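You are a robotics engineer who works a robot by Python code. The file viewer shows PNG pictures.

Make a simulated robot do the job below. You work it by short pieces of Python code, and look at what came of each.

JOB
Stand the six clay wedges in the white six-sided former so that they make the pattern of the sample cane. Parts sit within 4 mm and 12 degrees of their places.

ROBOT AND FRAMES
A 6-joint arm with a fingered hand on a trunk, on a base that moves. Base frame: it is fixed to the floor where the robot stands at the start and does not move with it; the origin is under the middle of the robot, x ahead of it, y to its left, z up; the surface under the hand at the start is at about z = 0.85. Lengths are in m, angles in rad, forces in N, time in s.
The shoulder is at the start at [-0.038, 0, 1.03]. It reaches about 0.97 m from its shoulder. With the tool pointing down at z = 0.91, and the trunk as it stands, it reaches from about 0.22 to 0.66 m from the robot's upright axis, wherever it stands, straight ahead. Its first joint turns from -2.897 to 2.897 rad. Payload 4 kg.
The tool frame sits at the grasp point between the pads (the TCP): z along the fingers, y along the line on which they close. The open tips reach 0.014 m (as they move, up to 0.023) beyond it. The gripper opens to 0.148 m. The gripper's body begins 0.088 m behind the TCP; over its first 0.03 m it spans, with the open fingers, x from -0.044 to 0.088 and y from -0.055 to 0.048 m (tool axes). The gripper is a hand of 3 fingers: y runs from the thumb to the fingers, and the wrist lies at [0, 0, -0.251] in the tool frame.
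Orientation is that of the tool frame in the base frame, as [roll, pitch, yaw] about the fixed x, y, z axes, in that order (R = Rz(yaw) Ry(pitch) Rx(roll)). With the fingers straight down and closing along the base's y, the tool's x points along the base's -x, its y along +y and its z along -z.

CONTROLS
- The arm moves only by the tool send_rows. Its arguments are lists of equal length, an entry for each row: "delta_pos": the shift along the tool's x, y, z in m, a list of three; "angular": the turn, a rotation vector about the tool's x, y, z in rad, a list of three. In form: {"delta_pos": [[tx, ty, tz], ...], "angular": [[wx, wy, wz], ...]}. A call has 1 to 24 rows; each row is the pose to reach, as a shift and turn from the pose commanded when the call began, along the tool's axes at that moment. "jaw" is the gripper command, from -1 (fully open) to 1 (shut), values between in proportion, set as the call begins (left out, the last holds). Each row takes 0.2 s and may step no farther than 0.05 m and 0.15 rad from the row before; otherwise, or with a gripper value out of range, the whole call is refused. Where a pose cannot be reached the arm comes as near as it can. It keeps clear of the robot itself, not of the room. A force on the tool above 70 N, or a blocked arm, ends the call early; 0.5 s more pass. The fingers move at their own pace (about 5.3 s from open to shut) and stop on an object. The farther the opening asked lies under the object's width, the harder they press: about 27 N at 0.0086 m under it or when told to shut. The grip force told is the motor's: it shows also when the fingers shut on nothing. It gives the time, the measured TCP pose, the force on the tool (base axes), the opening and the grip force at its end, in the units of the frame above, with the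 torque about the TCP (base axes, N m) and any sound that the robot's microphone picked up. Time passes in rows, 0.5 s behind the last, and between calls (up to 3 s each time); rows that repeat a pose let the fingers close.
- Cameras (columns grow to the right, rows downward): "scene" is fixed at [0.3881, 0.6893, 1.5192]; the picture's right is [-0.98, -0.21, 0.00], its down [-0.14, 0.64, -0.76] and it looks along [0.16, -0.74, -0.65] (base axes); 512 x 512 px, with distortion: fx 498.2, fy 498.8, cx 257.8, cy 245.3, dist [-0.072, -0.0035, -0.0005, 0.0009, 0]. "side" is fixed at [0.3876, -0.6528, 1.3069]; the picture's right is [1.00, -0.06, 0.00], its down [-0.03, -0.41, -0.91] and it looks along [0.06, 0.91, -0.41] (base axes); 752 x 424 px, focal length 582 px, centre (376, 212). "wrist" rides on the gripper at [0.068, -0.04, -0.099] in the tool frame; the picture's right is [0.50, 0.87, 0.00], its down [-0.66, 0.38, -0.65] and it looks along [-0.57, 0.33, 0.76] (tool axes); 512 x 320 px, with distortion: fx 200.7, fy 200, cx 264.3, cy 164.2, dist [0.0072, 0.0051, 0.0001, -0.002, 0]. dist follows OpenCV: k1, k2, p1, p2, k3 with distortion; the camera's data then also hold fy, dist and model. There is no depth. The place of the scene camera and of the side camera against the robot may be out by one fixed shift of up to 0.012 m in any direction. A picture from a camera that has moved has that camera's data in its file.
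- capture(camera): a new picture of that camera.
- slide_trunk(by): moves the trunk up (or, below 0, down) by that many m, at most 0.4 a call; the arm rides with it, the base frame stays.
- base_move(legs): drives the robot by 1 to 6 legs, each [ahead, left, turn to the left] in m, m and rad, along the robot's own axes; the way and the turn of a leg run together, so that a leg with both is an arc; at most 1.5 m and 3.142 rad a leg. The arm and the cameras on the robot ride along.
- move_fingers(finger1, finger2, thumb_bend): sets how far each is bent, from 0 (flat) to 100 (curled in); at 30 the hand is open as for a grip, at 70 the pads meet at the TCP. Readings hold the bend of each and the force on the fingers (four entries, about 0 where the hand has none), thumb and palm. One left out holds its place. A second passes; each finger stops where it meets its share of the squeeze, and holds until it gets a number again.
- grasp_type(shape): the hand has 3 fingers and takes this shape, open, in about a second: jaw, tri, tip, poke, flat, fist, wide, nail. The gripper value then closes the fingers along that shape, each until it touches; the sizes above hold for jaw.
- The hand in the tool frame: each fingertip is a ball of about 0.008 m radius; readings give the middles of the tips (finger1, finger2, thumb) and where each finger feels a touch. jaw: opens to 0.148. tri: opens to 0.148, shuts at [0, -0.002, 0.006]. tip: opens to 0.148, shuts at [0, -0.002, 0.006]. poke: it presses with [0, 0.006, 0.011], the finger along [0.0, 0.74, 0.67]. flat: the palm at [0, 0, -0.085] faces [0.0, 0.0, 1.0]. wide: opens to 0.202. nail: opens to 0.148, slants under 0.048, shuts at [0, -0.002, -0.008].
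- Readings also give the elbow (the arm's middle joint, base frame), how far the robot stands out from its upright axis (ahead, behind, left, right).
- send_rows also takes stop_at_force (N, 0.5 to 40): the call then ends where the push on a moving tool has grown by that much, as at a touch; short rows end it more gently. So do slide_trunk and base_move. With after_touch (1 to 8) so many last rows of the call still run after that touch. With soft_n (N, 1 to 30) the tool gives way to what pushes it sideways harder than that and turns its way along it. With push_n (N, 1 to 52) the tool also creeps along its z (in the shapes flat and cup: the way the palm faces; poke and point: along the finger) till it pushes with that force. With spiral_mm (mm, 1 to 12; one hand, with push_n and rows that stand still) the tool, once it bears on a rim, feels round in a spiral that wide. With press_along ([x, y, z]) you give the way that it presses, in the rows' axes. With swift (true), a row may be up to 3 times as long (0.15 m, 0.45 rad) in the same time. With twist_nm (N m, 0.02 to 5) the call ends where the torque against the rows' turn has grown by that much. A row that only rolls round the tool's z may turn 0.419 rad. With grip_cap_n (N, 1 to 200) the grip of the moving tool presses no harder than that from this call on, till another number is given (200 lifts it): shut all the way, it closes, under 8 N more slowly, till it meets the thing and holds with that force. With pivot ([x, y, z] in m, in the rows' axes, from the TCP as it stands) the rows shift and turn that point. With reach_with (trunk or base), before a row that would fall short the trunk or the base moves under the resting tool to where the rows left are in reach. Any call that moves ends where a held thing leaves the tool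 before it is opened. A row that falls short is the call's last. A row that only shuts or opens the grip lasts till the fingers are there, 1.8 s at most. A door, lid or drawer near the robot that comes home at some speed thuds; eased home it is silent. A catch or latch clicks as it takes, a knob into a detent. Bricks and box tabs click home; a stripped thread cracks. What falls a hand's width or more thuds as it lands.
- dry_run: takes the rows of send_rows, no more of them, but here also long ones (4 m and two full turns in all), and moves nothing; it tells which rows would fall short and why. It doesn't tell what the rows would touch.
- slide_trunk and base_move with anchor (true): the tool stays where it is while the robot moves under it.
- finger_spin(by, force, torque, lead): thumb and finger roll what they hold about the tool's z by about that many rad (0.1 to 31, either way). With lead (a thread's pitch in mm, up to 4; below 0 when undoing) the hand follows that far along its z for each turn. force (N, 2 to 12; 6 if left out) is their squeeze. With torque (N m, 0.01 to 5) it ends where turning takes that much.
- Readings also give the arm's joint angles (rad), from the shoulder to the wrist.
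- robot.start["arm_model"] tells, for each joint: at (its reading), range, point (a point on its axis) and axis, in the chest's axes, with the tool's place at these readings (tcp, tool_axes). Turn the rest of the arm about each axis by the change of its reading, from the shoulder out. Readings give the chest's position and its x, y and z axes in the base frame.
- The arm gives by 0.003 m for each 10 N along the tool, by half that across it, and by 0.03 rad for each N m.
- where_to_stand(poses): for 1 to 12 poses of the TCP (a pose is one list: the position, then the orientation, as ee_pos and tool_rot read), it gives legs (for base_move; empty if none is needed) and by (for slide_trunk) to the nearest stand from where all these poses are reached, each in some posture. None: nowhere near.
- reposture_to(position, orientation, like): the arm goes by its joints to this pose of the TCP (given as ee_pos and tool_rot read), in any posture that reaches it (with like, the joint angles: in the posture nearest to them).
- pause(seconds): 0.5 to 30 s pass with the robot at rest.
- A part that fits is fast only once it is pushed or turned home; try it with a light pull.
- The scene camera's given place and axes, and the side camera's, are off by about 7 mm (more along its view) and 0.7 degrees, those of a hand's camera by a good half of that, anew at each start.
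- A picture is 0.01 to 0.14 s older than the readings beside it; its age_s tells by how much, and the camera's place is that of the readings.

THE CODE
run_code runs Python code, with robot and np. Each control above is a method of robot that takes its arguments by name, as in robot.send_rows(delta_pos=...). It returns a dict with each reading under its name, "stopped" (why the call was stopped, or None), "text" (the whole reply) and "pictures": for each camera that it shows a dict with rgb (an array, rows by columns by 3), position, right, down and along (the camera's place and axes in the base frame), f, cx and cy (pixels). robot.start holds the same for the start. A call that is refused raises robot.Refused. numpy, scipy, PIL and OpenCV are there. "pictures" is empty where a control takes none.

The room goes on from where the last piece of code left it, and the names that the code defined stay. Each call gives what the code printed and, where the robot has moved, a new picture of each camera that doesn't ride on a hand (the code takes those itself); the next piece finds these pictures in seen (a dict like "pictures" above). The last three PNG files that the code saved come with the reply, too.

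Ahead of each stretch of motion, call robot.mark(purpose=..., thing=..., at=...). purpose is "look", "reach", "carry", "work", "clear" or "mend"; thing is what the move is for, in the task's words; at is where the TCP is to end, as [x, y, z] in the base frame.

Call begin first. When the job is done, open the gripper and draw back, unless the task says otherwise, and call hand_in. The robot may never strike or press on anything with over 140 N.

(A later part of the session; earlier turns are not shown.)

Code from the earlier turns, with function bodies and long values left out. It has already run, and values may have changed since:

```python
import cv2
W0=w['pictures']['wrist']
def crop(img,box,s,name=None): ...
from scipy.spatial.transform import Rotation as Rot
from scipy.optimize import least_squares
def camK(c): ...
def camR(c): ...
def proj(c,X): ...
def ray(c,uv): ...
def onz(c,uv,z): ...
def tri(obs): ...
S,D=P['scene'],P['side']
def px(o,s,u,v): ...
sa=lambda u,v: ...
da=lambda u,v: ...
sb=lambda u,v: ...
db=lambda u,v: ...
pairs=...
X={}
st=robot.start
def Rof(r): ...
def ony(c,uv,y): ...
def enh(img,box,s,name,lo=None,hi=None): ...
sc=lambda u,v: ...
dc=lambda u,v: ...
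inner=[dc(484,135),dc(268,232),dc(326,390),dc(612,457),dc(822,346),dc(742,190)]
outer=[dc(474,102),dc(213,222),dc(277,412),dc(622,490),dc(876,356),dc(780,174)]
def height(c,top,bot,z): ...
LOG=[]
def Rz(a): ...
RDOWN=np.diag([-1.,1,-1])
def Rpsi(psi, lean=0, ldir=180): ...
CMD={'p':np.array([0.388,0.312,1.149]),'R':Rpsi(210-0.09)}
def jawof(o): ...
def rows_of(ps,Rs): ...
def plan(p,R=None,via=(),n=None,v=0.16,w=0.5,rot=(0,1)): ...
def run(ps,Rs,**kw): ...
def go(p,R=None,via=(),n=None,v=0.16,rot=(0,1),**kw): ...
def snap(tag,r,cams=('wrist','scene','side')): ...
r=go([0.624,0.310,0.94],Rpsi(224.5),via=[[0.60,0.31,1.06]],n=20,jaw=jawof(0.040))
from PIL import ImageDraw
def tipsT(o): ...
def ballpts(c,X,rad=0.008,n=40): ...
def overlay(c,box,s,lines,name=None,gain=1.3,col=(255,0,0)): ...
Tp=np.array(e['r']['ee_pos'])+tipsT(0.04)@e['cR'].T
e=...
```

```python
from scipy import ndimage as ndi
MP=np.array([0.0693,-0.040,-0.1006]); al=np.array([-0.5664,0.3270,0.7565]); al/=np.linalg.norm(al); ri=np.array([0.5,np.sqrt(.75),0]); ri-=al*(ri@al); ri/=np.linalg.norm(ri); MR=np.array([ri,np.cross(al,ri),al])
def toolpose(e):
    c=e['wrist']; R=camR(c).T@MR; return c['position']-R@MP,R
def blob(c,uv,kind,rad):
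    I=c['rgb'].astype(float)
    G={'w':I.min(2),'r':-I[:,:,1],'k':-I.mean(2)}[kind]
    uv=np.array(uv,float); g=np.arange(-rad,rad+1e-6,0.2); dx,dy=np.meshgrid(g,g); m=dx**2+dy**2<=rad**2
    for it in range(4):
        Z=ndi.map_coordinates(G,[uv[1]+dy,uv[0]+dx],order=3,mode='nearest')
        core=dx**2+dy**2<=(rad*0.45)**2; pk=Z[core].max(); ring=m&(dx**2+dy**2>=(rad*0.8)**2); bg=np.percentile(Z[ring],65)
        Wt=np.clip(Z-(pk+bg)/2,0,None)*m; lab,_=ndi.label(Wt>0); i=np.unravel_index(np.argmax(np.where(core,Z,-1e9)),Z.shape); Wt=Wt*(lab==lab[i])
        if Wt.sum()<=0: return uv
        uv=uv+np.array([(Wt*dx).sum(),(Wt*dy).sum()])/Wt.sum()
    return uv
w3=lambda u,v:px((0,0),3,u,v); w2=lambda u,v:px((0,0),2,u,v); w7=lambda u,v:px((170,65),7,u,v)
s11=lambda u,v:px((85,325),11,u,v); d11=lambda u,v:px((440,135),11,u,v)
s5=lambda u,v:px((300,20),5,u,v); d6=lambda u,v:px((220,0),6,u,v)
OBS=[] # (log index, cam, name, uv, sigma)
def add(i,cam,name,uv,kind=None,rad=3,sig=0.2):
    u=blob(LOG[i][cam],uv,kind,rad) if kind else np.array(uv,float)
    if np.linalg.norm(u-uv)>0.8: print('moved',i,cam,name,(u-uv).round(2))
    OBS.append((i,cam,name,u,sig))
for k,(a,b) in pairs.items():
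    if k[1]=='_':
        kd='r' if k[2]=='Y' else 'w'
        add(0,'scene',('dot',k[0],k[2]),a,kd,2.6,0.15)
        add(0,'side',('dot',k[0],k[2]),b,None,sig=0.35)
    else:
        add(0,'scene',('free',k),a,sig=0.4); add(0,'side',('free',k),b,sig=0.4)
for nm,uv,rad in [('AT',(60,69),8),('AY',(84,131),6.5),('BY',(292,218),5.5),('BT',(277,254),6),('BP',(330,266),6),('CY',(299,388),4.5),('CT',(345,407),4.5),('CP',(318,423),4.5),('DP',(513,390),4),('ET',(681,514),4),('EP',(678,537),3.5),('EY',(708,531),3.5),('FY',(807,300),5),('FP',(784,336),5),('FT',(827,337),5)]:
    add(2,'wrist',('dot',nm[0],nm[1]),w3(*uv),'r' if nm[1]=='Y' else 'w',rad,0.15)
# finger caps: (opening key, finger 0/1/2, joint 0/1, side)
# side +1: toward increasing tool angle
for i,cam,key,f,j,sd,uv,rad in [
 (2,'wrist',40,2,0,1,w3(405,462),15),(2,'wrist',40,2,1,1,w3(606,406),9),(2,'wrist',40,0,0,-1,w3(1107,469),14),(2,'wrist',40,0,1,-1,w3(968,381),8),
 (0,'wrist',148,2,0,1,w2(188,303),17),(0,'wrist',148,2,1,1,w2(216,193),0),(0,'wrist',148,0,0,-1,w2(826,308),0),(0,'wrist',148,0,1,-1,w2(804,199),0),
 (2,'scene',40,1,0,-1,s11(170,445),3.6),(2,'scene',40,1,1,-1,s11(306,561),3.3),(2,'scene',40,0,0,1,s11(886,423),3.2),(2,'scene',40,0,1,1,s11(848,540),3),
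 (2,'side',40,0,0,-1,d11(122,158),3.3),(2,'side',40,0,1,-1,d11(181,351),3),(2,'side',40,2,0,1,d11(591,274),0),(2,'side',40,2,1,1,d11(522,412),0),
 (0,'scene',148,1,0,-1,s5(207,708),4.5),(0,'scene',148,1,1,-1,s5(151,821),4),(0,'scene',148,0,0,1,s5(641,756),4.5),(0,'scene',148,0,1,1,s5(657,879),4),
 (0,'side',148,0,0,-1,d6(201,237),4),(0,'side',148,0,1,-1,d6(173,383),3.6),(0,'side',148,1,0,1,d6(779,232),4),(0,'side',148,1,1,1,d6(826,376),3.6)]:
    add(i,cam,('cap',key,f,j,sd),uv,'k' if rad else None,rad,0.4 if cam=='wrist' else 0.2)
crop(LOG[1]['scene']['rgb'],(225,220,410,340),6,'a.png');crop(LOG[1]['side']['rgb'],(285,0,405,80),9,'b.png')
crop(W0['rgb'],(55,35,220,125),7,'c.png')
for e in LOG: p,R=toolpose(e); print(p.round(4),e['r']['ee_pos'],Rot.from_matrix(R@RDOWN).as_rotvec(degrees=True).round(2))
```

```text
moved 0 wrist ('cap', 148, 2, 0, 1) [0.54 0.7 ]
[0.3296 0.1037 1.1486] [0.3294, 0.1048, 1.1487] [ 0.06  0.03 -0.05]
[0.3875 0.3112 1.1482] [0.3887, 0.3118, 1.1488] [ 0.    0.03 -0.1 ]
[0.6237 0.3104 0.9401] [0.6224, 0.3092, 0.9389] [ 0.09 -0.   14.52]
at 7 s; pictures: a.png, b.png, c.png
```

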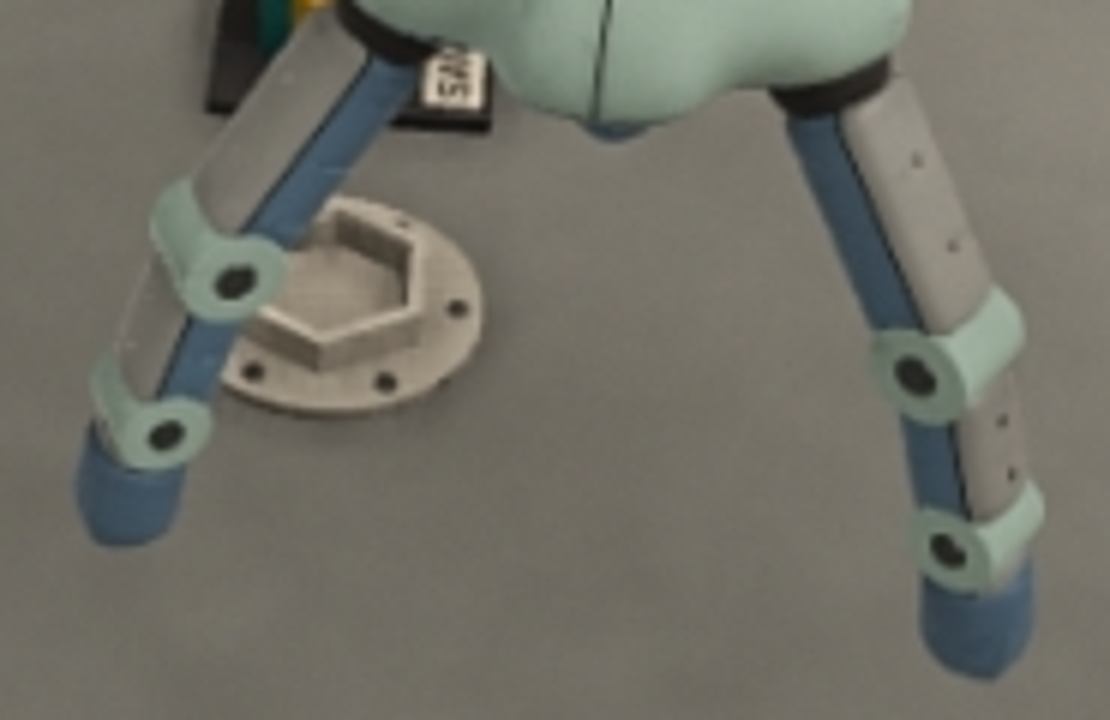

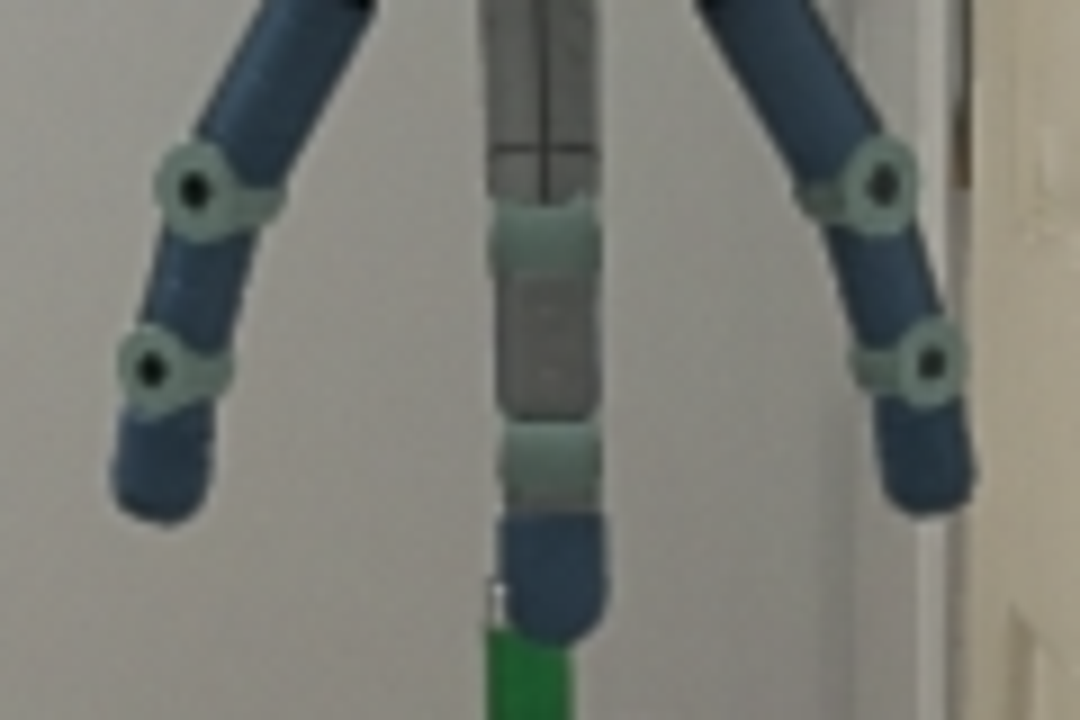

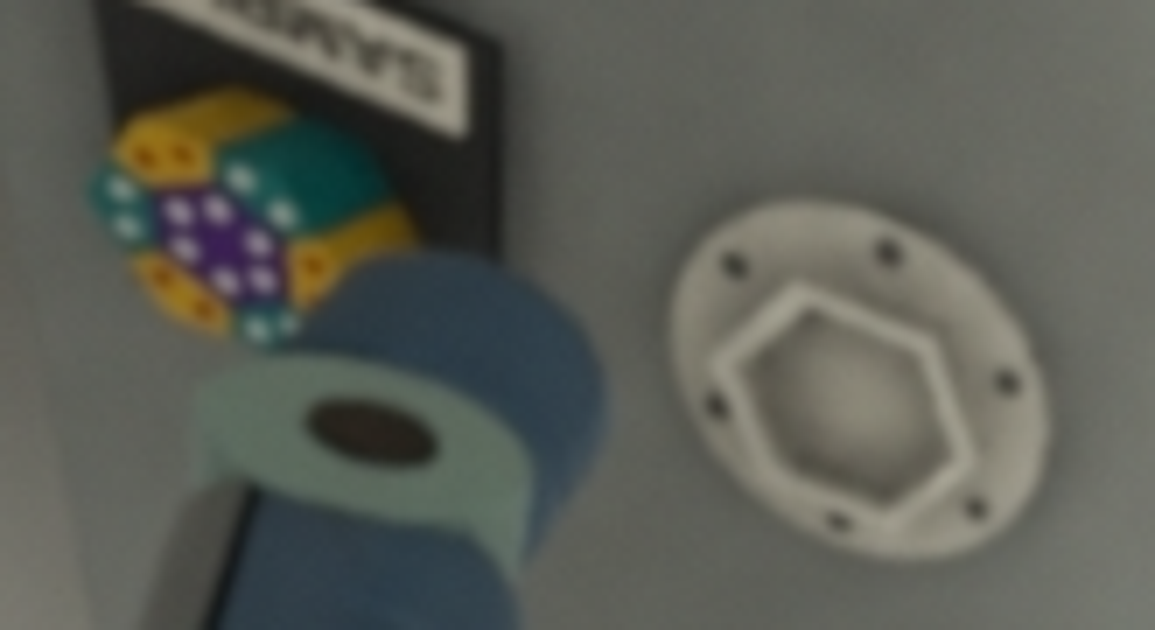

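```python
s6=lambda u,v:px((225,220),6,u,v); d9=lambda u,v:px((285,0),9,u,v); wc=lambda u,v:px((55,35),7,u,v)
for i,cam,key,f,j,sd,uv,rad in [
 (1,'scene',148,1,0,-1,s6(236,282),5.5),(1,'scene',148,1,1,-1,s6(166,435),5),(1,'scene',148,0,0,1,s6(915,376),5.5),(1,'scene',148,0,1,1,s6(947,551),5),
 (1,'side',148,0,0,-1,d9(194,189),3.4),(1,'side',148,0,1,-1,d9(151,370),3),(1,'side',148,1,0,1,d9(883,184),3.4),(1,'side',148,1,1,1,d9(932,364),3)]:
    add(i,cam,('cap',key,f,j,sd),uv,'k',rad,0.2)
OBS=[o for o in OBS if not(o[2][0]=='free' and o[2][1][0] in 'hs' and o[2][1]!='sc')]
for k,uv in {0:(839,522),1:(976,510),2:(1007,382),3:(888,252),4:(734,264),5:(716,404)}.items(): add(0,'wrist',('screw',k),wc(*uv),'k',3,0.25 if k else 0.6)
for k,uv in {0:(181,731),1:(272,869),2:(492,887),3:(612,765)}.items(): add(0,'scene',('screw',k),sb(*uv),'k',3,0.2)
for k,uv in {0:(930,363),3:(132,436),4:(405,626),5:(820,586)}.items(): add(0,'side',('screw',k),dc(*uv),None,3,0.25)
for k,uv in enumerate(outer): add(0,'side',('hexo',k),uv,sig=0.5)
for k,uv in enumerate(inner): add(0,'side',('hexi',k),uv,sig=0.5)
for k in range(6): add(0,'scene',('hexo',k),pairs['h%d'%k][0],sig=0.6)
add(0,'wrist',('free','sc'),wc(221,245),sig=0.4)
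for nm,k,lv,uv in [('F','P',0,w7(574,361)),('F','T',0,w7(800,364)),('F','Y',1,w7(693,76)),('A','Y',0,w3(125,175)),('A','Y',1,w3(226,146)),('A','T',1,w3(200,27)),('B','T',0,w3(247,263)),('B','P',0,w3(365,292)),('B','P',1,w3(425,245)),('B','Y',1,w3(359,151)),('C','Y',0,w3(270,364)),('C','T',1,w3(425,357))]:
    add(2,'wrist',('cor',nm,k,lv),uv,sig=0.5)
CH={'A':1,'B':1,'E':1,'C':-1,'D':-1,'F':-1}; KI={'P':0,'Y':1,'T':2}
PAR={'scene':np.zeros(6),'side':np.zeros(6),'wrist':np.zeros(6),'geo':np.array([893.,6.5,15,32]),'hex':np.array([477.,0,95,42,856,35,30,870]),
 'capw':np.array([11.,10]),('cap',40):np.array([53.,-40,44,-10]),('cap',148):np.array([70.,-45,80,-15])}
for n_,a in zip('ABCDEF',(-68,91,12,-84,4,-15)):
    c=np.mean([X[n_+'_'+k] for k in 'PYT'],0); PAR[('w',n_)]=np.array([c[0]*1e3-14,c[1]*1e3,a])
for k in ('b1','b2','sc'): PAR[('free',k)]=X[k]*1e3
def cs(a): return np.array([np.cos(np.radians(a)),np.sin(np.radians(a)),0])
EZ=np.array([0,0,1.])
def tpose(i,Q=None):
    Q=PAR if Q is None else Q
    if 'tp' not in LOG[i]: LOG[i]['tp']=toolpose(LOG[i])
    p,R=LOG[i]['tp']; d=Q.get(('t',i))
    if d is None: return p,R
    return p+d[:3]*1e-3,cv2.Rodrigues(np.radians(d[3:]))[0]@R
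def cam(i,name,Q=None):
    Q=PAR if Q is None else Q; c=dict(LOG[i][name]); d=Q[name]; dR=cv2.Rodrigues(np.radians(d[3:]))[0]
    if name=='wrist': p,R=tpose(i,Q); c['position']=p+R@(MP+d[:3]*1e-3); M=dR@MR@R.T
    else: c['position']=c['position']+d[:3]*1e-3; M=dR@camR(c)
    c['right'],c['down'],c['along']=M; return c
def point(i,nm,Q):
    t=nm[0]; g=Q['geo']; h=Q['hex']
    if t=='free': return Q[nm]*1e-3
    if t in('dot','cor'):
        w=Q[('w',nm[1])]; a=w[2]+120*CH[nm[1][0]]*KI[nm[2]]; z=g[0] if len(nm[1])==1 else Q['zin'][0]
        return (np.array([w[0],w[1],z])+(g[1]*cs(a)+0.2*EZ if t=='dot' else g[2]*cs(a)-nm[3]*g[3]*EZ))*1e-3
    if t=='screw': return (np.array([h[0],h[1],h[4]])+h[3]*cs(h[2]-90+60*nm[1]))*1e-3
    if t=='hexo': return (np.array([h[0],h[1],h[7]])+h[5]*cs(h[2]+60*nm[1]))*1e-3
    if t=='hexi': return (np.array([h[0],h[1],h[7]])+h[6]*cs(h[2]+60*nm[1]))*1e-3
    if t=='cap':
        _,key,f,j,sd=nm; a=(30,150,-90)[f]; q=Q[('cap',key)]; p,R=tpose(i,Q)
        return p+R@(q[2*j]*cs(a)+q[2*j+1]*EZ+sd*Q['capw'][j]*cs(a+90))*1e-3
def BA(verbose=True):
    for i in {o[0] for o in OBS}: PAR.setdefault(('t',i),np.zeros(6))
    keys=list(PAR); ix=np.cumsum([0]+[len(PAR[k]) for k in keys])
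    un=lambda x:{k:x[ix[j]:ix[j+1]] for j,k in enumerate(keys)}
    grp={}
    for o in OBS: grp.setdefault(o[:2],[]).append(o)
    def f(x,raw=False):
        Q=un(x); out=[];rw=[]
        for (i,cn),os in grp.items():
            d=proj(cam(i,cn,Q),[point(i,o[2],Q) for o in os])-np.array([o[3] for o in os])
            out.append((d/np.array([o[4] for o in os])[:,None]).ravel()); rw+=list(zip(os,d))
        if raw: return rw
        for k in keys:
            if k in('scene','side'): out.append(Q[k]/[12,12,12,.7,.7,.7])
            elif k=='wrist': out.append(Q[k]/[3,3,3,.4,.4,.4])
            elif k[0]=='t' and isinstance(k,tuple): out.append(Q[k]/[.4,.4,.4,.07,.07,.07])
            else: out.append((Q[k]-PAR[k])/200)
        return np.concatenate(out)
    s=least_squares(f,np.concatenate([PAR[k] for k in keys]),loss='soft_l1',f_scale=2,max_nfev=25)
    sd=un(np.sqrt(np.diag(np.linalg.inv(s.jac.T@s.jac)))); rw=f(s.x,True); PAR.update(un(s.x.copy()))
    print('chi',np.sqrt(np.mean([(d/o[4])**2 for o,d in rw])))
    if verbose:
        for k in keys: print(k,PAR[k].round(2),'+-',sd[k].round(2))
    for o,d in rw:
        if np.abs(d).max()>2.5*o[4]: print('  out',o[:3],d.round(2))
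np.set_printoptions(suppress=True,linewidth=200)
BA()
```

```text
chi 2.846891738964319
scene [-10.02   1.9    1.51   0.08  -0.43  -0.22] +- [1.24 1.18 3.08 0.09 0.09 0.07]
side [-0.31  2.81 -2.62  0.06  0.47  0.23] +- [2.05 2.22 3.18 0.1  0.11 0.07]
wrist [ 3.23  1.34 -0.09  0.5  -0.44  0.48] +- [0.25 0.3  2.83 0.09 0.12 0.07]
geo [893.57   6.54  14.78  31.35] +- [2.92 0.03 0.12 0.32]
hex [479.03  -1.93  95.75  41.68 855.9   35.    29.32 869.39] +- [0.95 0.98 0.2  0.16 2.96 0.31 0.36 2.96]
capw [8.65 8.21] +- [0.21 0.19]
('cap', 40) [ 54.53 -41.8   42.95  -9.93] +- [0.19 2.85 0.21 2.87]
('cap', 148) [ 66.29 -47.62  77.92 -15.91] +- [0.17 2.84 0.2  2.85]
('w', 'A') [685.68 167.85 -65.5 ] +- [0.88 0.9  0.43]
('w', 'B') [683.48 211.04  90.27] +- [0.87 0.85 0.41]
('w', 'C') [728.05 229.86  12.31] +- [0.93 0.89 0.57]
('w', 'D') [683.92 271.93 -84.46] +- [0.86 0.84 1.09]
('w', 'E') [691.9  334.27   2.45] +- [0.87 0.87 0.73]
('w', 'F') [611.96 308.81 -15.75] +- [0.78 0.78 0.49]
('free', 'b1') [770.17 133.58 859.97] +- [6.95 1.66 3.09]
('free', 'b2') [611.72 119.66 860.47] +- [5.55 1.39 3.05]
('free', 'sc') [ 505.99 -134.39  889.79] +- [2.16 1.29 3.  ]
('t', 0) [ 3.15  0.83  0.15 -0.02 -0.02  0.13] +- [0.93 0.57 0.34 0.07 0.06 0.1 ]
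('t', 1) [ 1.46 -0.1   0.16  0.    0.03  0.07] +- [0.82 0.37 0.31 0.07 0.06 0.08]
('t', 2) [ 1.17  1.98 -0.02 -0.1  -0.03  0.11] +- [0.77 0.71 0.37 0.08 0.06 0.09]
  out (0, 'scene', ('free', 'b1')) [-4.33  0.5 ]
  out (0, 'scene', ('free', 'b2')) [-3.59  0.32]
  out (0, 'scene', ('free', 'sc')) [-1.74 -0.03]
  out (0, 'side', ('free', 'b1')) [4.56 0.12]
  out (0, 'side', ('free', 'b2')) [ 4.4  -0.12]
  out (0, 'side', ('free', 'sc')) [2.78 0.27]
  out (2, 'wrist', ('cap', 40, 2, 0, 1)) [5.43 0.26]
  out (2, 'wrist', ('cap', 40, 2, 1, 1)) [-8.42 -9.59]
  out (0, 'wrist', ('cap', 148, 2, 0, 1)) [-1.13 -0.67]
  out (0, 'wrist', ('cap', 148, 2, 1, 1)) [ 1.24 -0.26]
  out (0, 'wrist', ('free', 'sc')) [0.26 2.27]
  out (2, 'side', ('cap', 40, 2, 0, 1)) [-0.62  0.18]
  out (2, 'side', ('cap', 40, 2, 1, 1)) [1.09 3.18]
at 7 s; pictures: none, as the robot has not moved
```

```python
_pt0=point
def point(i,nm,Q):
    if nm[0]=='cap':
        _,key,f,j,sd=nm; a=(30,150,-90)[f]; q=Q[('cap',key)][4*(f==2):]; p,R=tpose(i,Q)
        return p+R@(q[2*j]*cs(a)+q[2*j+1]*EZ+sd*Q['capw'][j+2*(f==2)]*cs(a+90))*1e-3
    if nm[0]=='tip':
        p,R=tpose(i,Q); return p+R@tipsT(nm[1]*1e-3)[nm[2]]
    return _pt0(i,nm,Q)
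for k in ('capw',('cap',40),('cap',148)): PAR[k]=np.r_[PAR[k],PAR[k]]
for cn,f,uv,sg in [('wrist',2,w7(343,472),1.5),('wrist',0,w7(903,482),1.5),('wrist',1,w7(630,821),1.5),('side',0,d11(268,432),.7),('side',2,d11(530,509),.7),('scene',1,s11(418,533),.8),('scene',2,s11(643,256),.8)]:
    add(2,cn,('tip',40,f),uv,sig=sg)
for i,cn,f,uv in [(0,'side',0,d6(188,470)),(0,'side',1,d6(826,462)),(0,'side',2,d6(475,592)),(1,'side',0,d9(161,478)),(1,'side',1,d9(926,471)),(1,'side',2,d9(555,595))]:
    add(i,cn,('tip',148,f),uv,sig=0.8)
def BA(verbose=True):
    for i in {o[0] for o in OBS}: PAR.setdefault(('t',i),np.zeros(6))
    keys=list(PAR); ix=np.cumsum([0]+[len(PAR[k]) for k in keys])
    un=lambda x:{k:x[ix[j]:ix[j+1]] for j,k in enumerate(keys)}
    grp={}
    for o in OBS: grp.setdefault(o[:2],[]).append(o)
    def f(x,raw=False):
        Q=un(x); out=[];rw=[]
        for (i,cn),os in grp.items():
            d=proj(cam(i,cn,Q),[point(i,o[2],Q) for o in os])-np.array([o[3] for o in os])
            out.append((d/np.array([o[4] for o in os])[:,None]).ravel()); rw+=list(zip(os,d))
        if raw: return rw
        for k in keys:
            if k in('scene','side'): out.append(Q[k]/[12,12,12,.7,.7,.7])
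            elif k=='wrist': out.append(Q[k]/[3,3,3,.4,.4,.4])
            elif k[0]=='t' and isinstance(k,tuple): out.append(Q[k]/[.4,.4,.4,.07,.07,.07])
            else: out.append((Q[k]-PAR[k])/200)
        return np.concatenate(out)
    x=np.concatenate([PAR[k] for k in keys]).astype(float)
    for it in range(4):
        r0=f(x); J=np.array([(f(x+1e-3*np.eye(len(x))[j])-r0)/1e-3 for j in range(len(x))]).T
        dx=np.zeros(len(x))
        for _ in range(8):
            w=1/np.sqrt(1+((r0+J@dx)/2)**2) if (it or _) else np.ones(len(r0)); Hs=J.T@(J*w[:,None]); dx=-np.linalg.solve(Hs,J.T@(w*r0))
        x=x+dx
        if np.abs(dx).max()<0.3: break
    sd=un(np.sqrt(np.diag(np.linalg.inv(Hs)))); rw=f(x,True); PAR.update(un(x.copy()))
    print('chi',np.sqrt(np.mean([(d/o[4])**2 for o,d in rw])))
    if verbose:
        for k in keys: print(k,PAR[k].round(2),'+-',sd[k].round(2))
    for o,d in rw:
        if np.abs(d).max()>2.5*o[4]: print('  out',o[:3],d.round(2))
BA()
```

```text
chi 0.49221217055623273
scene [-9.45  3.2  -0.35 -0.1  -0.72 -0.45] +- [0.9  0.9  1.02 0.08 0.08 0.06]
side [-8.22 -0.15 -5.59 -0.1   0.13  0.07] +- [1.58 1.56 1.43 0.09 0.09 0.07]
wrist [ 3.51  1.69  0.33  0.35 -0.16  0.42] +- [0.2  0.34 0.45 0.07 0.1  0.1 ]
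geo [892.64   6.55  14.81  31.35] +- [0.56 0.03 0.11 0.29]
hex [475.41  -4.75  95.34  41.72 854.96  35.05  29.33 868.47] +- [0.59 0.67 0.19 0.14 0.65 0.29 0.34 0.66]
capw [8.8  8.17 8.72 7.88] +- [0.19 0.17 0.35 0.35]
('cap', 40) [ 54.36 -41.06  43.33  -8.87  56.22 -41.94  37.61 -13.11] +- [0.16 0.44 0.17 0.47 0.28 0.5  0.29 0.55]
('cap', 148) [ 66.49 -46.92  77.96 -15.    66.16 -47.07  78.85 -15.04] +- [0.12 0.41 0.13 0.4  0.31 0.52 0.37 0.66]
('w', 'A') [683.57 164.64 -65.75] +- [0.5  0.54 0.41]
('w', 'B') [681.57 207.98  89.93] +- [0.47 0.49 0.4 ]
('w', 'C') [726.29 226.55  12.05] +- [0.53 0.51 0.55]
('w', 'D') [682.32 268.98 -85.16] +- [0.46 0.46 1.05]
('w', 'E') [690.61 331.33   1.66] +- [0.46 0.47 0.71]
('w', 'F') [610.49 306.36 -16.12] +- [0.37 0.42 0.48]
('free', 'b1') [759.5  128.05 860.48] +- [0.8  0.9  0.87]
('free', 'b2') [602.15 115.47 860.37] +- [0.7  0.9  0.83]
('free', 'sc') [ 498.03 -137.89  889.41] +- [0.83 0.92 0.81]
('t', 0) [ 0.22  0.12 -0.03 -0.   -0.04  0.04] +- [0.33 0.36 0.32 0.06 0.05 0.06]
('t', 1) [-0.01  0.02  0.27 -0.   -0.02  0.  ] +- [0.29 0.33 0.29 0.07 0.06 0.06]
('t', 2) [-0.18 -0.15 -0.23 -0.01 -0.   -0.03] +- [0.35 0.35 0.35 0.06 0.06 0.06]
at 7 s; pictures: none, as the robot has not moved
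```

```python
OFF=np.array([-0.0004,0.0003,0.0])
w=PAR[('w','F')]; tg=np.array([w[0]*1e-3,w[1]*1e-3,0.894])
robot.mark(purpose='reach',thing='first clay wedge',at=[float(x) for x in tg])
r=go(tg-OFF,Rpsi(w[2]+240),via=[tg-OFF+[0,0,0.04],tg-OFF+[0,0,0.025]],n=6,jaw=jawof(0.030))
e=snap('F_down',r); i=len(LOG)-1
def wedge_lines(c,a,ztop,R=0.015,h=0.032):
    T=np.array([np.array([c[0],c[1],ztop])+R*cs(a+120*k) for k in range(4)]); B=T-[0,0,h]
    return [T,B]+[np.array([T[k],B[k]]) for k in range(3)]+[(np.array([c[0],c[1],ztop])+0.00655*cs(a+120*k))[None] for k in range(3)]
c=cam(i,'wrist'); p,R=tpose(i); print(p-CMD['p'])
overlay(c,(190,80,330,200),8,wedge_lines(w[:2]*1e-3,w[2],PAR['geo'][0]*1e-3)+[ballpts(c,p+R@x) for x in tipsT(0.03)],'w.png')
```

```text
3 F_down t 8.7 cmd [0.6109 0.3061 0.894 ] ee-cmd [0.  0.5 0.4] rot [ 0.12 -0.09  0.19]
  cam in cmd [ 68.8 -40.4 -99. ] F [0.3, 0.3, -0.7] open 0.0296 grip 0.1 [0.1, 0.0, 0.0, 0.1, 0.1, 0.0]
  tips [[0.0197, 0.0106, 0.0057], [-0.0197, 0.0103, 0.0061], [-0.0002, -0.0235, 0.0059]] q [-0.173, 0.552, 0.0, 1.353, -0.035, 1.052, -1.628] chest [-0.0088, 0.2089, 1.0365]
[ 0.0007069  -0.00021351 -0.00148418]
at 9 s; pictures: scene, side, w.png
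```

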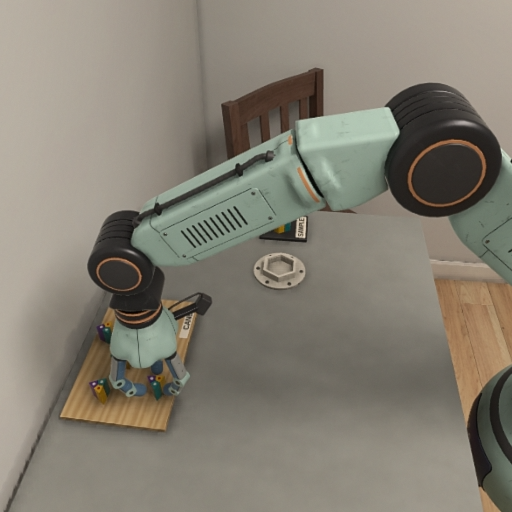

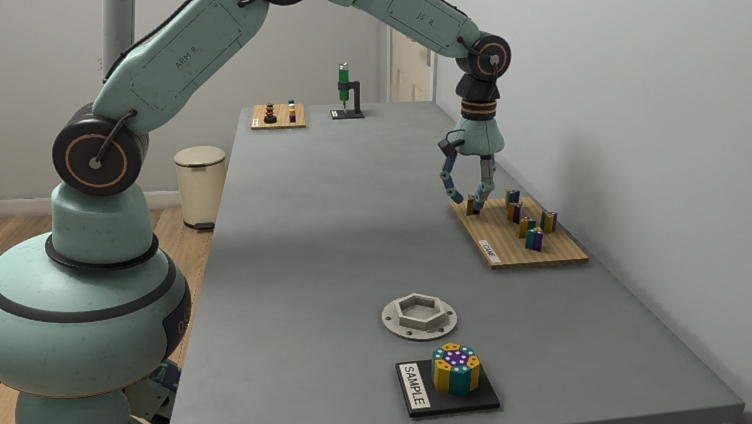

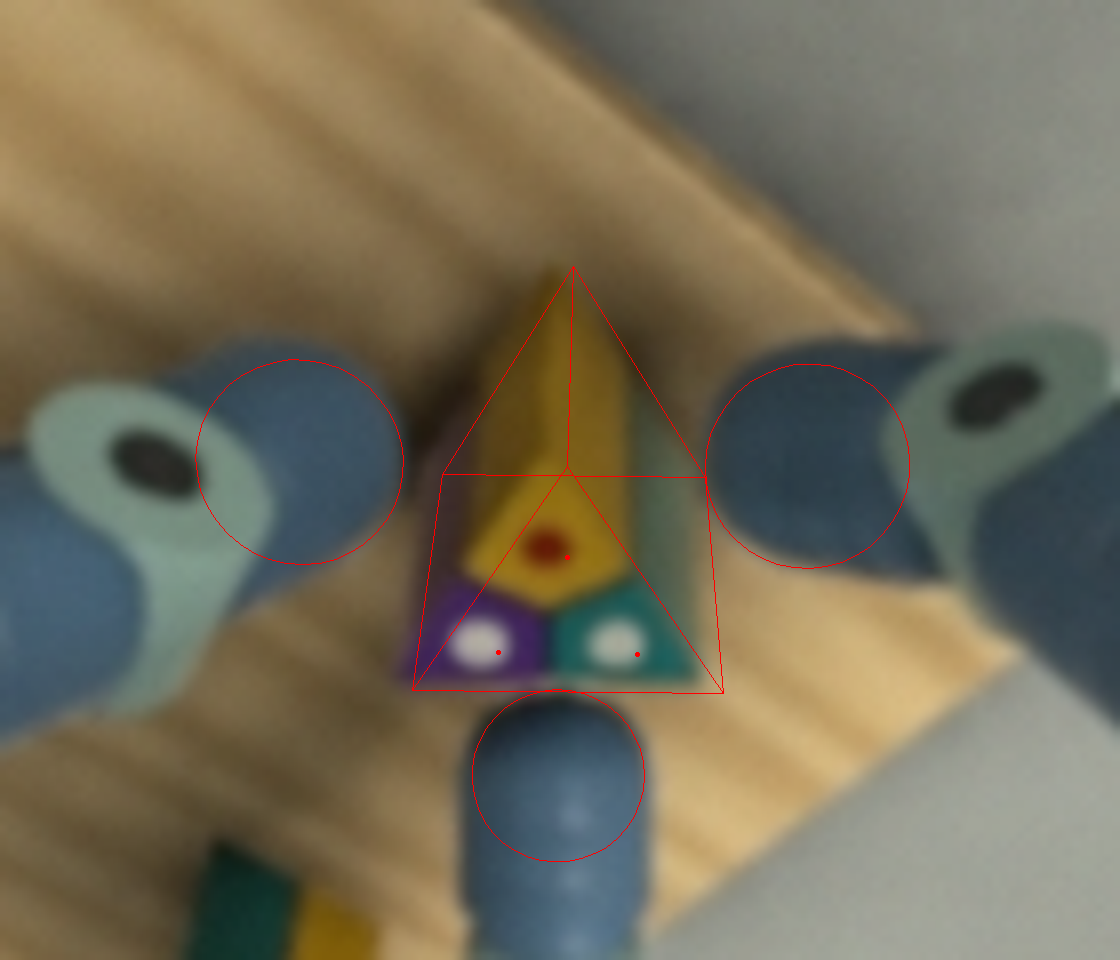

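```python
def toolpose(e):
    c=e['wrist']; R1=camR(c).T@MR; R2=Rof(e['r']); Rs=[R1,R2]
    if 'cR' in e: Rs+=[e['cR']]
    R=Rot.from_matrix(np.array(Rs)).mean().as_matrix()
    ps=[c['position']-R@MP,np.array(e['r']['ee_pos'])]
    if 'cp' in e and not e['r']['stopped']: ps+=[e['cp']+OFF]*2
    return np.mean(ps,0),R
OFF=np.array([-0.0002,-0.0001,-0.0004])
for e in LOG: e.pop('tp',None)
def auto_dots(i,names,cn='wrist',shift=(0,0),sig=0.15):
    c=cam(i,cn)
    for nm in names:
        n_,k=nm[:-1],nm[-1]; Xp=point(i,('dot',n_,k),PAR); uv=proj(c,Xp)[0]
        rr=np.abs(proj(c,[Xp+0.0025*cs(a) for a in range(0,360,30)])-uv); rad=max(2.6,np.linalg.norm(rr,axis=1).max()*1.55)
        add(i,cn,('dot',n_,k),uv+shift,'r' if k=='Y' else 'w',rad,sig)
auto_dots(3,['FP','FY','FT'])
crop(LOG[3]['wrist']['rgb'],(0,0,512,320),3,'w.png')
```

```text
moved 3 wrist ('dot', 'F', 'P') [-1.43 -0.68]
moved 3 wrist ('dot', 'F', 'Y') [-1.67 -0.8 ]
moved 3 wrist ('dot', 'F', 'T') [-1.53 -0.73]
at 9 s; pictures: w.png
```

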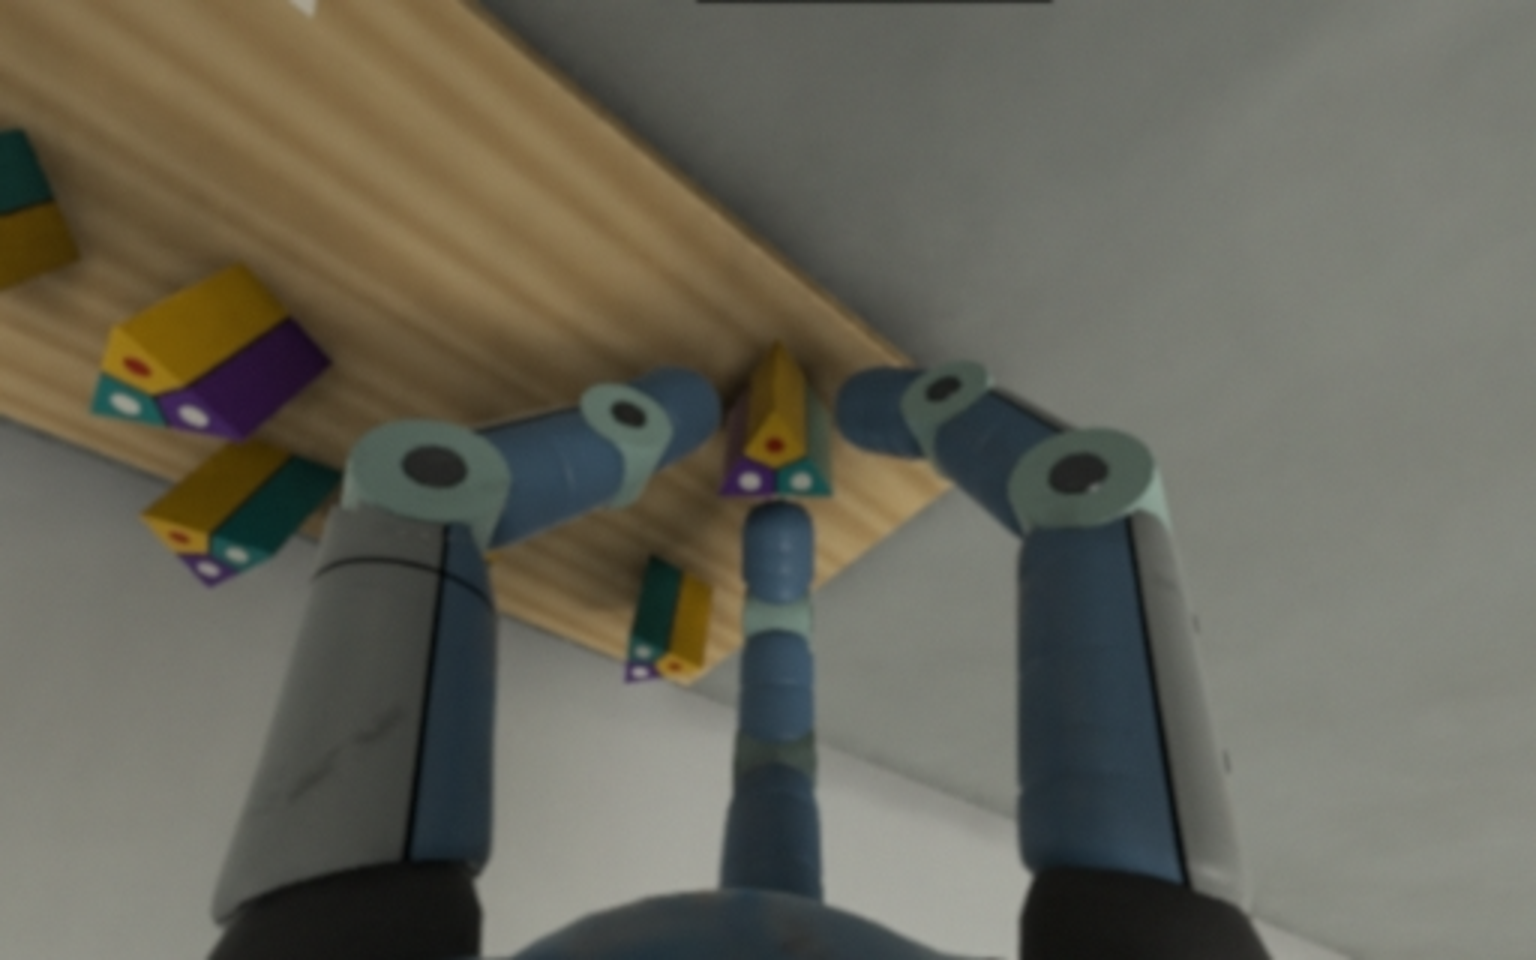

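```python
auto_dots(3,['BP','BY','BT','CP','CY','CT','EP','EY','ET'],shift=(-1,-0.5))
w8=lambda u,v:px((190,80),8,u,v)
for nm,k,lv,uv in [('F','P',0,w8(396,683)),('F','T',0,w8(702,686)),('F','Y',1,w8(555,261)),('B','T',0,w3(90,412)),('B','P',1,w3(332,362)),('B','Y',1,w3(241,264)),('B','P',0,w3(240,441)),('C','Y',0,w3(140,518)),('C','P',0,w3(210,587))]:
    add(3,'wrist',('cor',nm,k,lv),uv,sig=0.5)
BA()
p,R=tpose(3); w=PAR[('w','F')]; print(p,(p-CMD['p'])*1e3,np.r_[w[:2],PAR['geo'][0]]-p*1e3,(tpose(2)[0]-LOG[2]['cp'])*1e3)
```

```text
chi 0.5393295911912445
scene [-8.46  3.51 -0.93 -0.14 -0.81 -0.47] +- [0.88 0.86 0.95 0.08 0.08 0.05]
side [-8.76 -0.88 -4.81 -0.05  0.1  -0.01] +- [1.55 1.4  1.4  0.08 0.09 0.06]
wrist [ 3.65  1.85  0.33  0.33 -0.07  0.37] +- [0.18 0.3  0.44 0.06 0.09 0.09]
geo [892.2    6.54  14.79  31.47] +- [0.5  0.02 0.08 0.22]
hex [475.12  -5.27  95.26  41.74 854.8   35.07  29.35 868.31] +- [0.55 0.59 0.19 0.13 0.6  0.29 0.34 0.61]
capw [8.91 8.25 8.81 7.99] +- [0.18 0.17 0.35 0.34]
('cap', 40) [ 54.4  -41.2   43.37  -9.01  56.23 -41.92  37.63 -13.12] +- [0.15 0.44 0.17 0.47 0.27 0.5  0.29 0.55]
('cap', 148) [ 66.5  -47.02  77.96 -15.09  66.19 -47.01  78.92 -14.93] +- [0.11 0.4  0.12 0.4  0.3  0.52 0.36 0.66]
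('w', 'A') [683.59 163.82 -65.79] +- [0.42 0.45 0.4 ]
('w', 'B') [681.65 207.21  89.8 ] +- [0.38 0.41 0.27]
('w', 'C') [726.39 225.71  11.97] +- [0.43 0.43 0.38]
('w', 'D') [682.45 268.24 -85.21] +- [0.37 0.39 1.05]
('w', 'E') [690.79 330.6    1.18] +- [0.37 0.39 0.55]
('w', 'F') [610.65 305.74 -16.07] +- [0.29 0.33 0.34]
('free', 'b1') [759.46 127.09 860.04] +- [0.73 0.85 0.82]
('free', 'b2') [602.04 114.77 860.06] +- [0.66 0.85 0.79]
('free', 'sc') [ 497.64 -138.54  889.33] +- [0.8  0.83 0.78]
('t', 0) [ 0.36 -0.07  0.02 -0.01 -0.01 -0.  ] +- [0.33 0.35 0.32 0.06 0.05 0.06]
('t', 1) [-0.26 -0.05 -0.08 -0.01 -0.02 -0.01] +- [0.29 0.33 0.29 0.07 0.06 0.06]
('t', 2) [ 0.31 -0.1  -0.13  0.    0.02 -0.01] +- [0.28 0.27 0.26 0.06 0.06 0.05]
('t', 3) [-0.39  0.22  0.19  0.01 -0.04 -0.02] +- [0.28 0.27 0.29 0.06 0.06 0.05]
[0.61055423 0.30633407 0.89371935] [-0.33208805  0.27126888 -0.28064939] [ 0.09915784 -0.59422131 -1.52409297] [-0.23604753 -0.25205396 -0.58076903]
at 9 s; pictures: none, as the robot has not moved
```

```python
OFF=np.array([-0.0003,0.0,-0.0004])
tg=CMD['p']+[0.0001,-0.0006,0]
r=run([tg]*3,[CMD['R']]*3,jaw=1.0,grip_cap_n=5)
e=snap('F_grip',r); print(r['text']); i=len(LOG)-1
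c=cam(i,'wrist'); p,R=tpose(i)
overlay(c,(190,80,330,200),8,wedge_lines(w[:2]*1e-3,w[2],PAR['geo'][0]*1e-3)+[ballpts(c,p+R@x) for x in np.array(r['fingertips'])],'w.png',gain=1.7)
```

```text
4 F_grip t 10.2 cmd [0.611  0.3055 0.894 ] ee-cmd [0.1 0.9 0.8] rot [ 0.12 -0.09  0.19]
  cam in cmd [ 68.7 -40.1 -99.4] F [-0.5, -0.1, -0.2] open 0.0117 grip 5.3 [4.9, 4.7, 0.0, 0.0, 4.3, 0.0]
  tips [[0.012, 0.006, 0.0055], [-0.0119, 0.0078, 0.006], [-0.0004, -0.0142, 0.0056]] q [-0.173, 0.552, 0.0, 1.351, -0.035, 1.052, -1.63] chest [-0.0089, 0.2089, 1.0365]
time: 10.2
ee_pos: [0.6111, 0.3064, 0.8948]
tool_rot: [3.14, 0.002, -2.896]
contact_force: [-0.5, -0.1, -0.2]
mean force: [-0.23, -0.07, 0.77]
moment: [0.01, 0.03, 0.03]
opening: 0.0117
gripper_force: 5.3
shape: jaw
bend: [67.0, 67.0, 67.0]
finger forces: [4.9, 4.7, 0.0, 0.0, 4.3, 0.0]
fingertips: [[0.012, 0.006, 0.0055], [-0.0119, 0.0078, 0.006], [-0.0004, -0.0142, 0.0056]]
touch: [[0.0065, 0.0045, 0.0055], [-0.0073, 0.0043, 0.0063], [-0.0002, -0.0074, 0.0058]]
joint angles: [-0.173, 0.552, 0.0, 1.351, -0.035, 1.052, -1.63]
elbow: [0.2967, 0.2483, 1.2799]
joints allow a turn about the tool's z of: [4.538, -1.396]
trunk travel left (down, up): [-0.181, 0.136]
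robot x, y, heading: [0.0552, 0.2103, -0.002]
stands out: [0.605, 0.312, 0.333, 0.26]
chest position: [-0.0089, 0.2089, 1.0365]
chest axes: [[0.9826, -0.0015, -0.1855], [0.0016, 1.0, 0.0], [0.1855, -0.0003, 0.9826]]
at 10 s; pictures: scene, side, w.png
```

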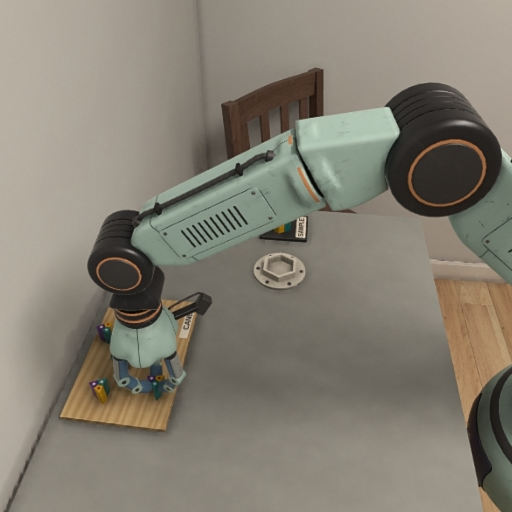

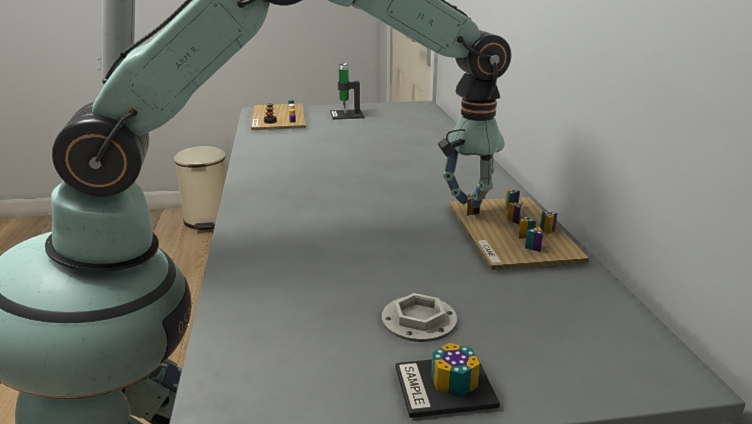

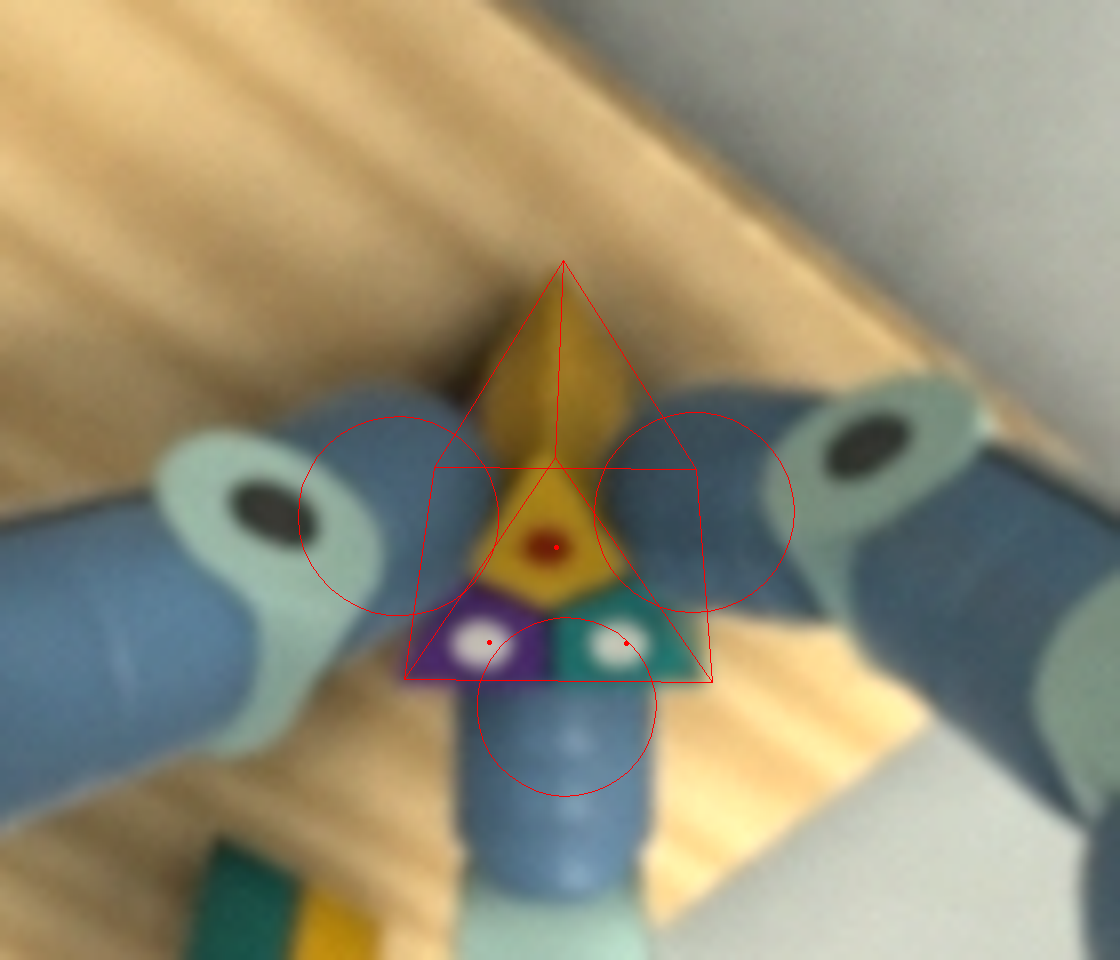

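```python
def slot(a,rho=17.2):
    h=PAR['hex']; a=a+h[2]-95; return (np.array([h[0],h[1],0])+rho*cs(a))*1e-3,a
sp,a=slot(185); tg=sp+[0,0,0.910]
robot.mark(purpose='carry',thing='first clay wedge',at=[float(sp[0]),float(sp[1]),0.888])
r=go(tg-OFF,Rpsi(a+60),via=[CMD['p']+[0,0,0.08],tg+[0,0,0.07]],n=14)
e=snap('F_over',r); i=len(LOG)-1
def hex_lines():
    h=PAR['hex']; c=np.array([h[0],h[1],0])
    f=lambda R,z:np.array([c+R*cs(h[2]+60*k)+z*EZ for k in range(7)])*1e-3
    return [f(h[5],h[7]),f(h[6],h[7]),f(h[6],854)]+[point(0,('screw',k),PAR)[None] for k in range(6)]
c=cam(i,'wrist')
overlay(c,(150,50,330,190),7,hex_lines(),'w.png')
crop(e['side']['rgb'],(360,230,480,350),8,'a.png');crop(e['scene']['rgb'],(235,185,345,295),8,'b.png')
```

```text
5 F_over t 13.4 cmd [ 0.4583 -0.0068  0.9104] ee-cmd [-0.3  1.1 -1.1] rot [-0.31 -0.01  0.07]
  cam in cmd [ 67.1 -38.  -99.3] F [-0.1, 0.3, -0.1] open 0.0124 grip 5.2 [4.9, 4.5, 0.0, 0.1, 5.1, 0.1]
  tips [[0.012, 0.0069, 0.006], [-0.0124, 0.0065, 0.0064], [-0.0004, -0.0142, 0.0056]] q [0.48, 0.286, 0.0, 1.808, 0.106, 0.883, -2.73] chest [-0.0089, 0.2089, 1.0365]
at 13 s; pictures: scene, side, w.png, a.png, b.png
```

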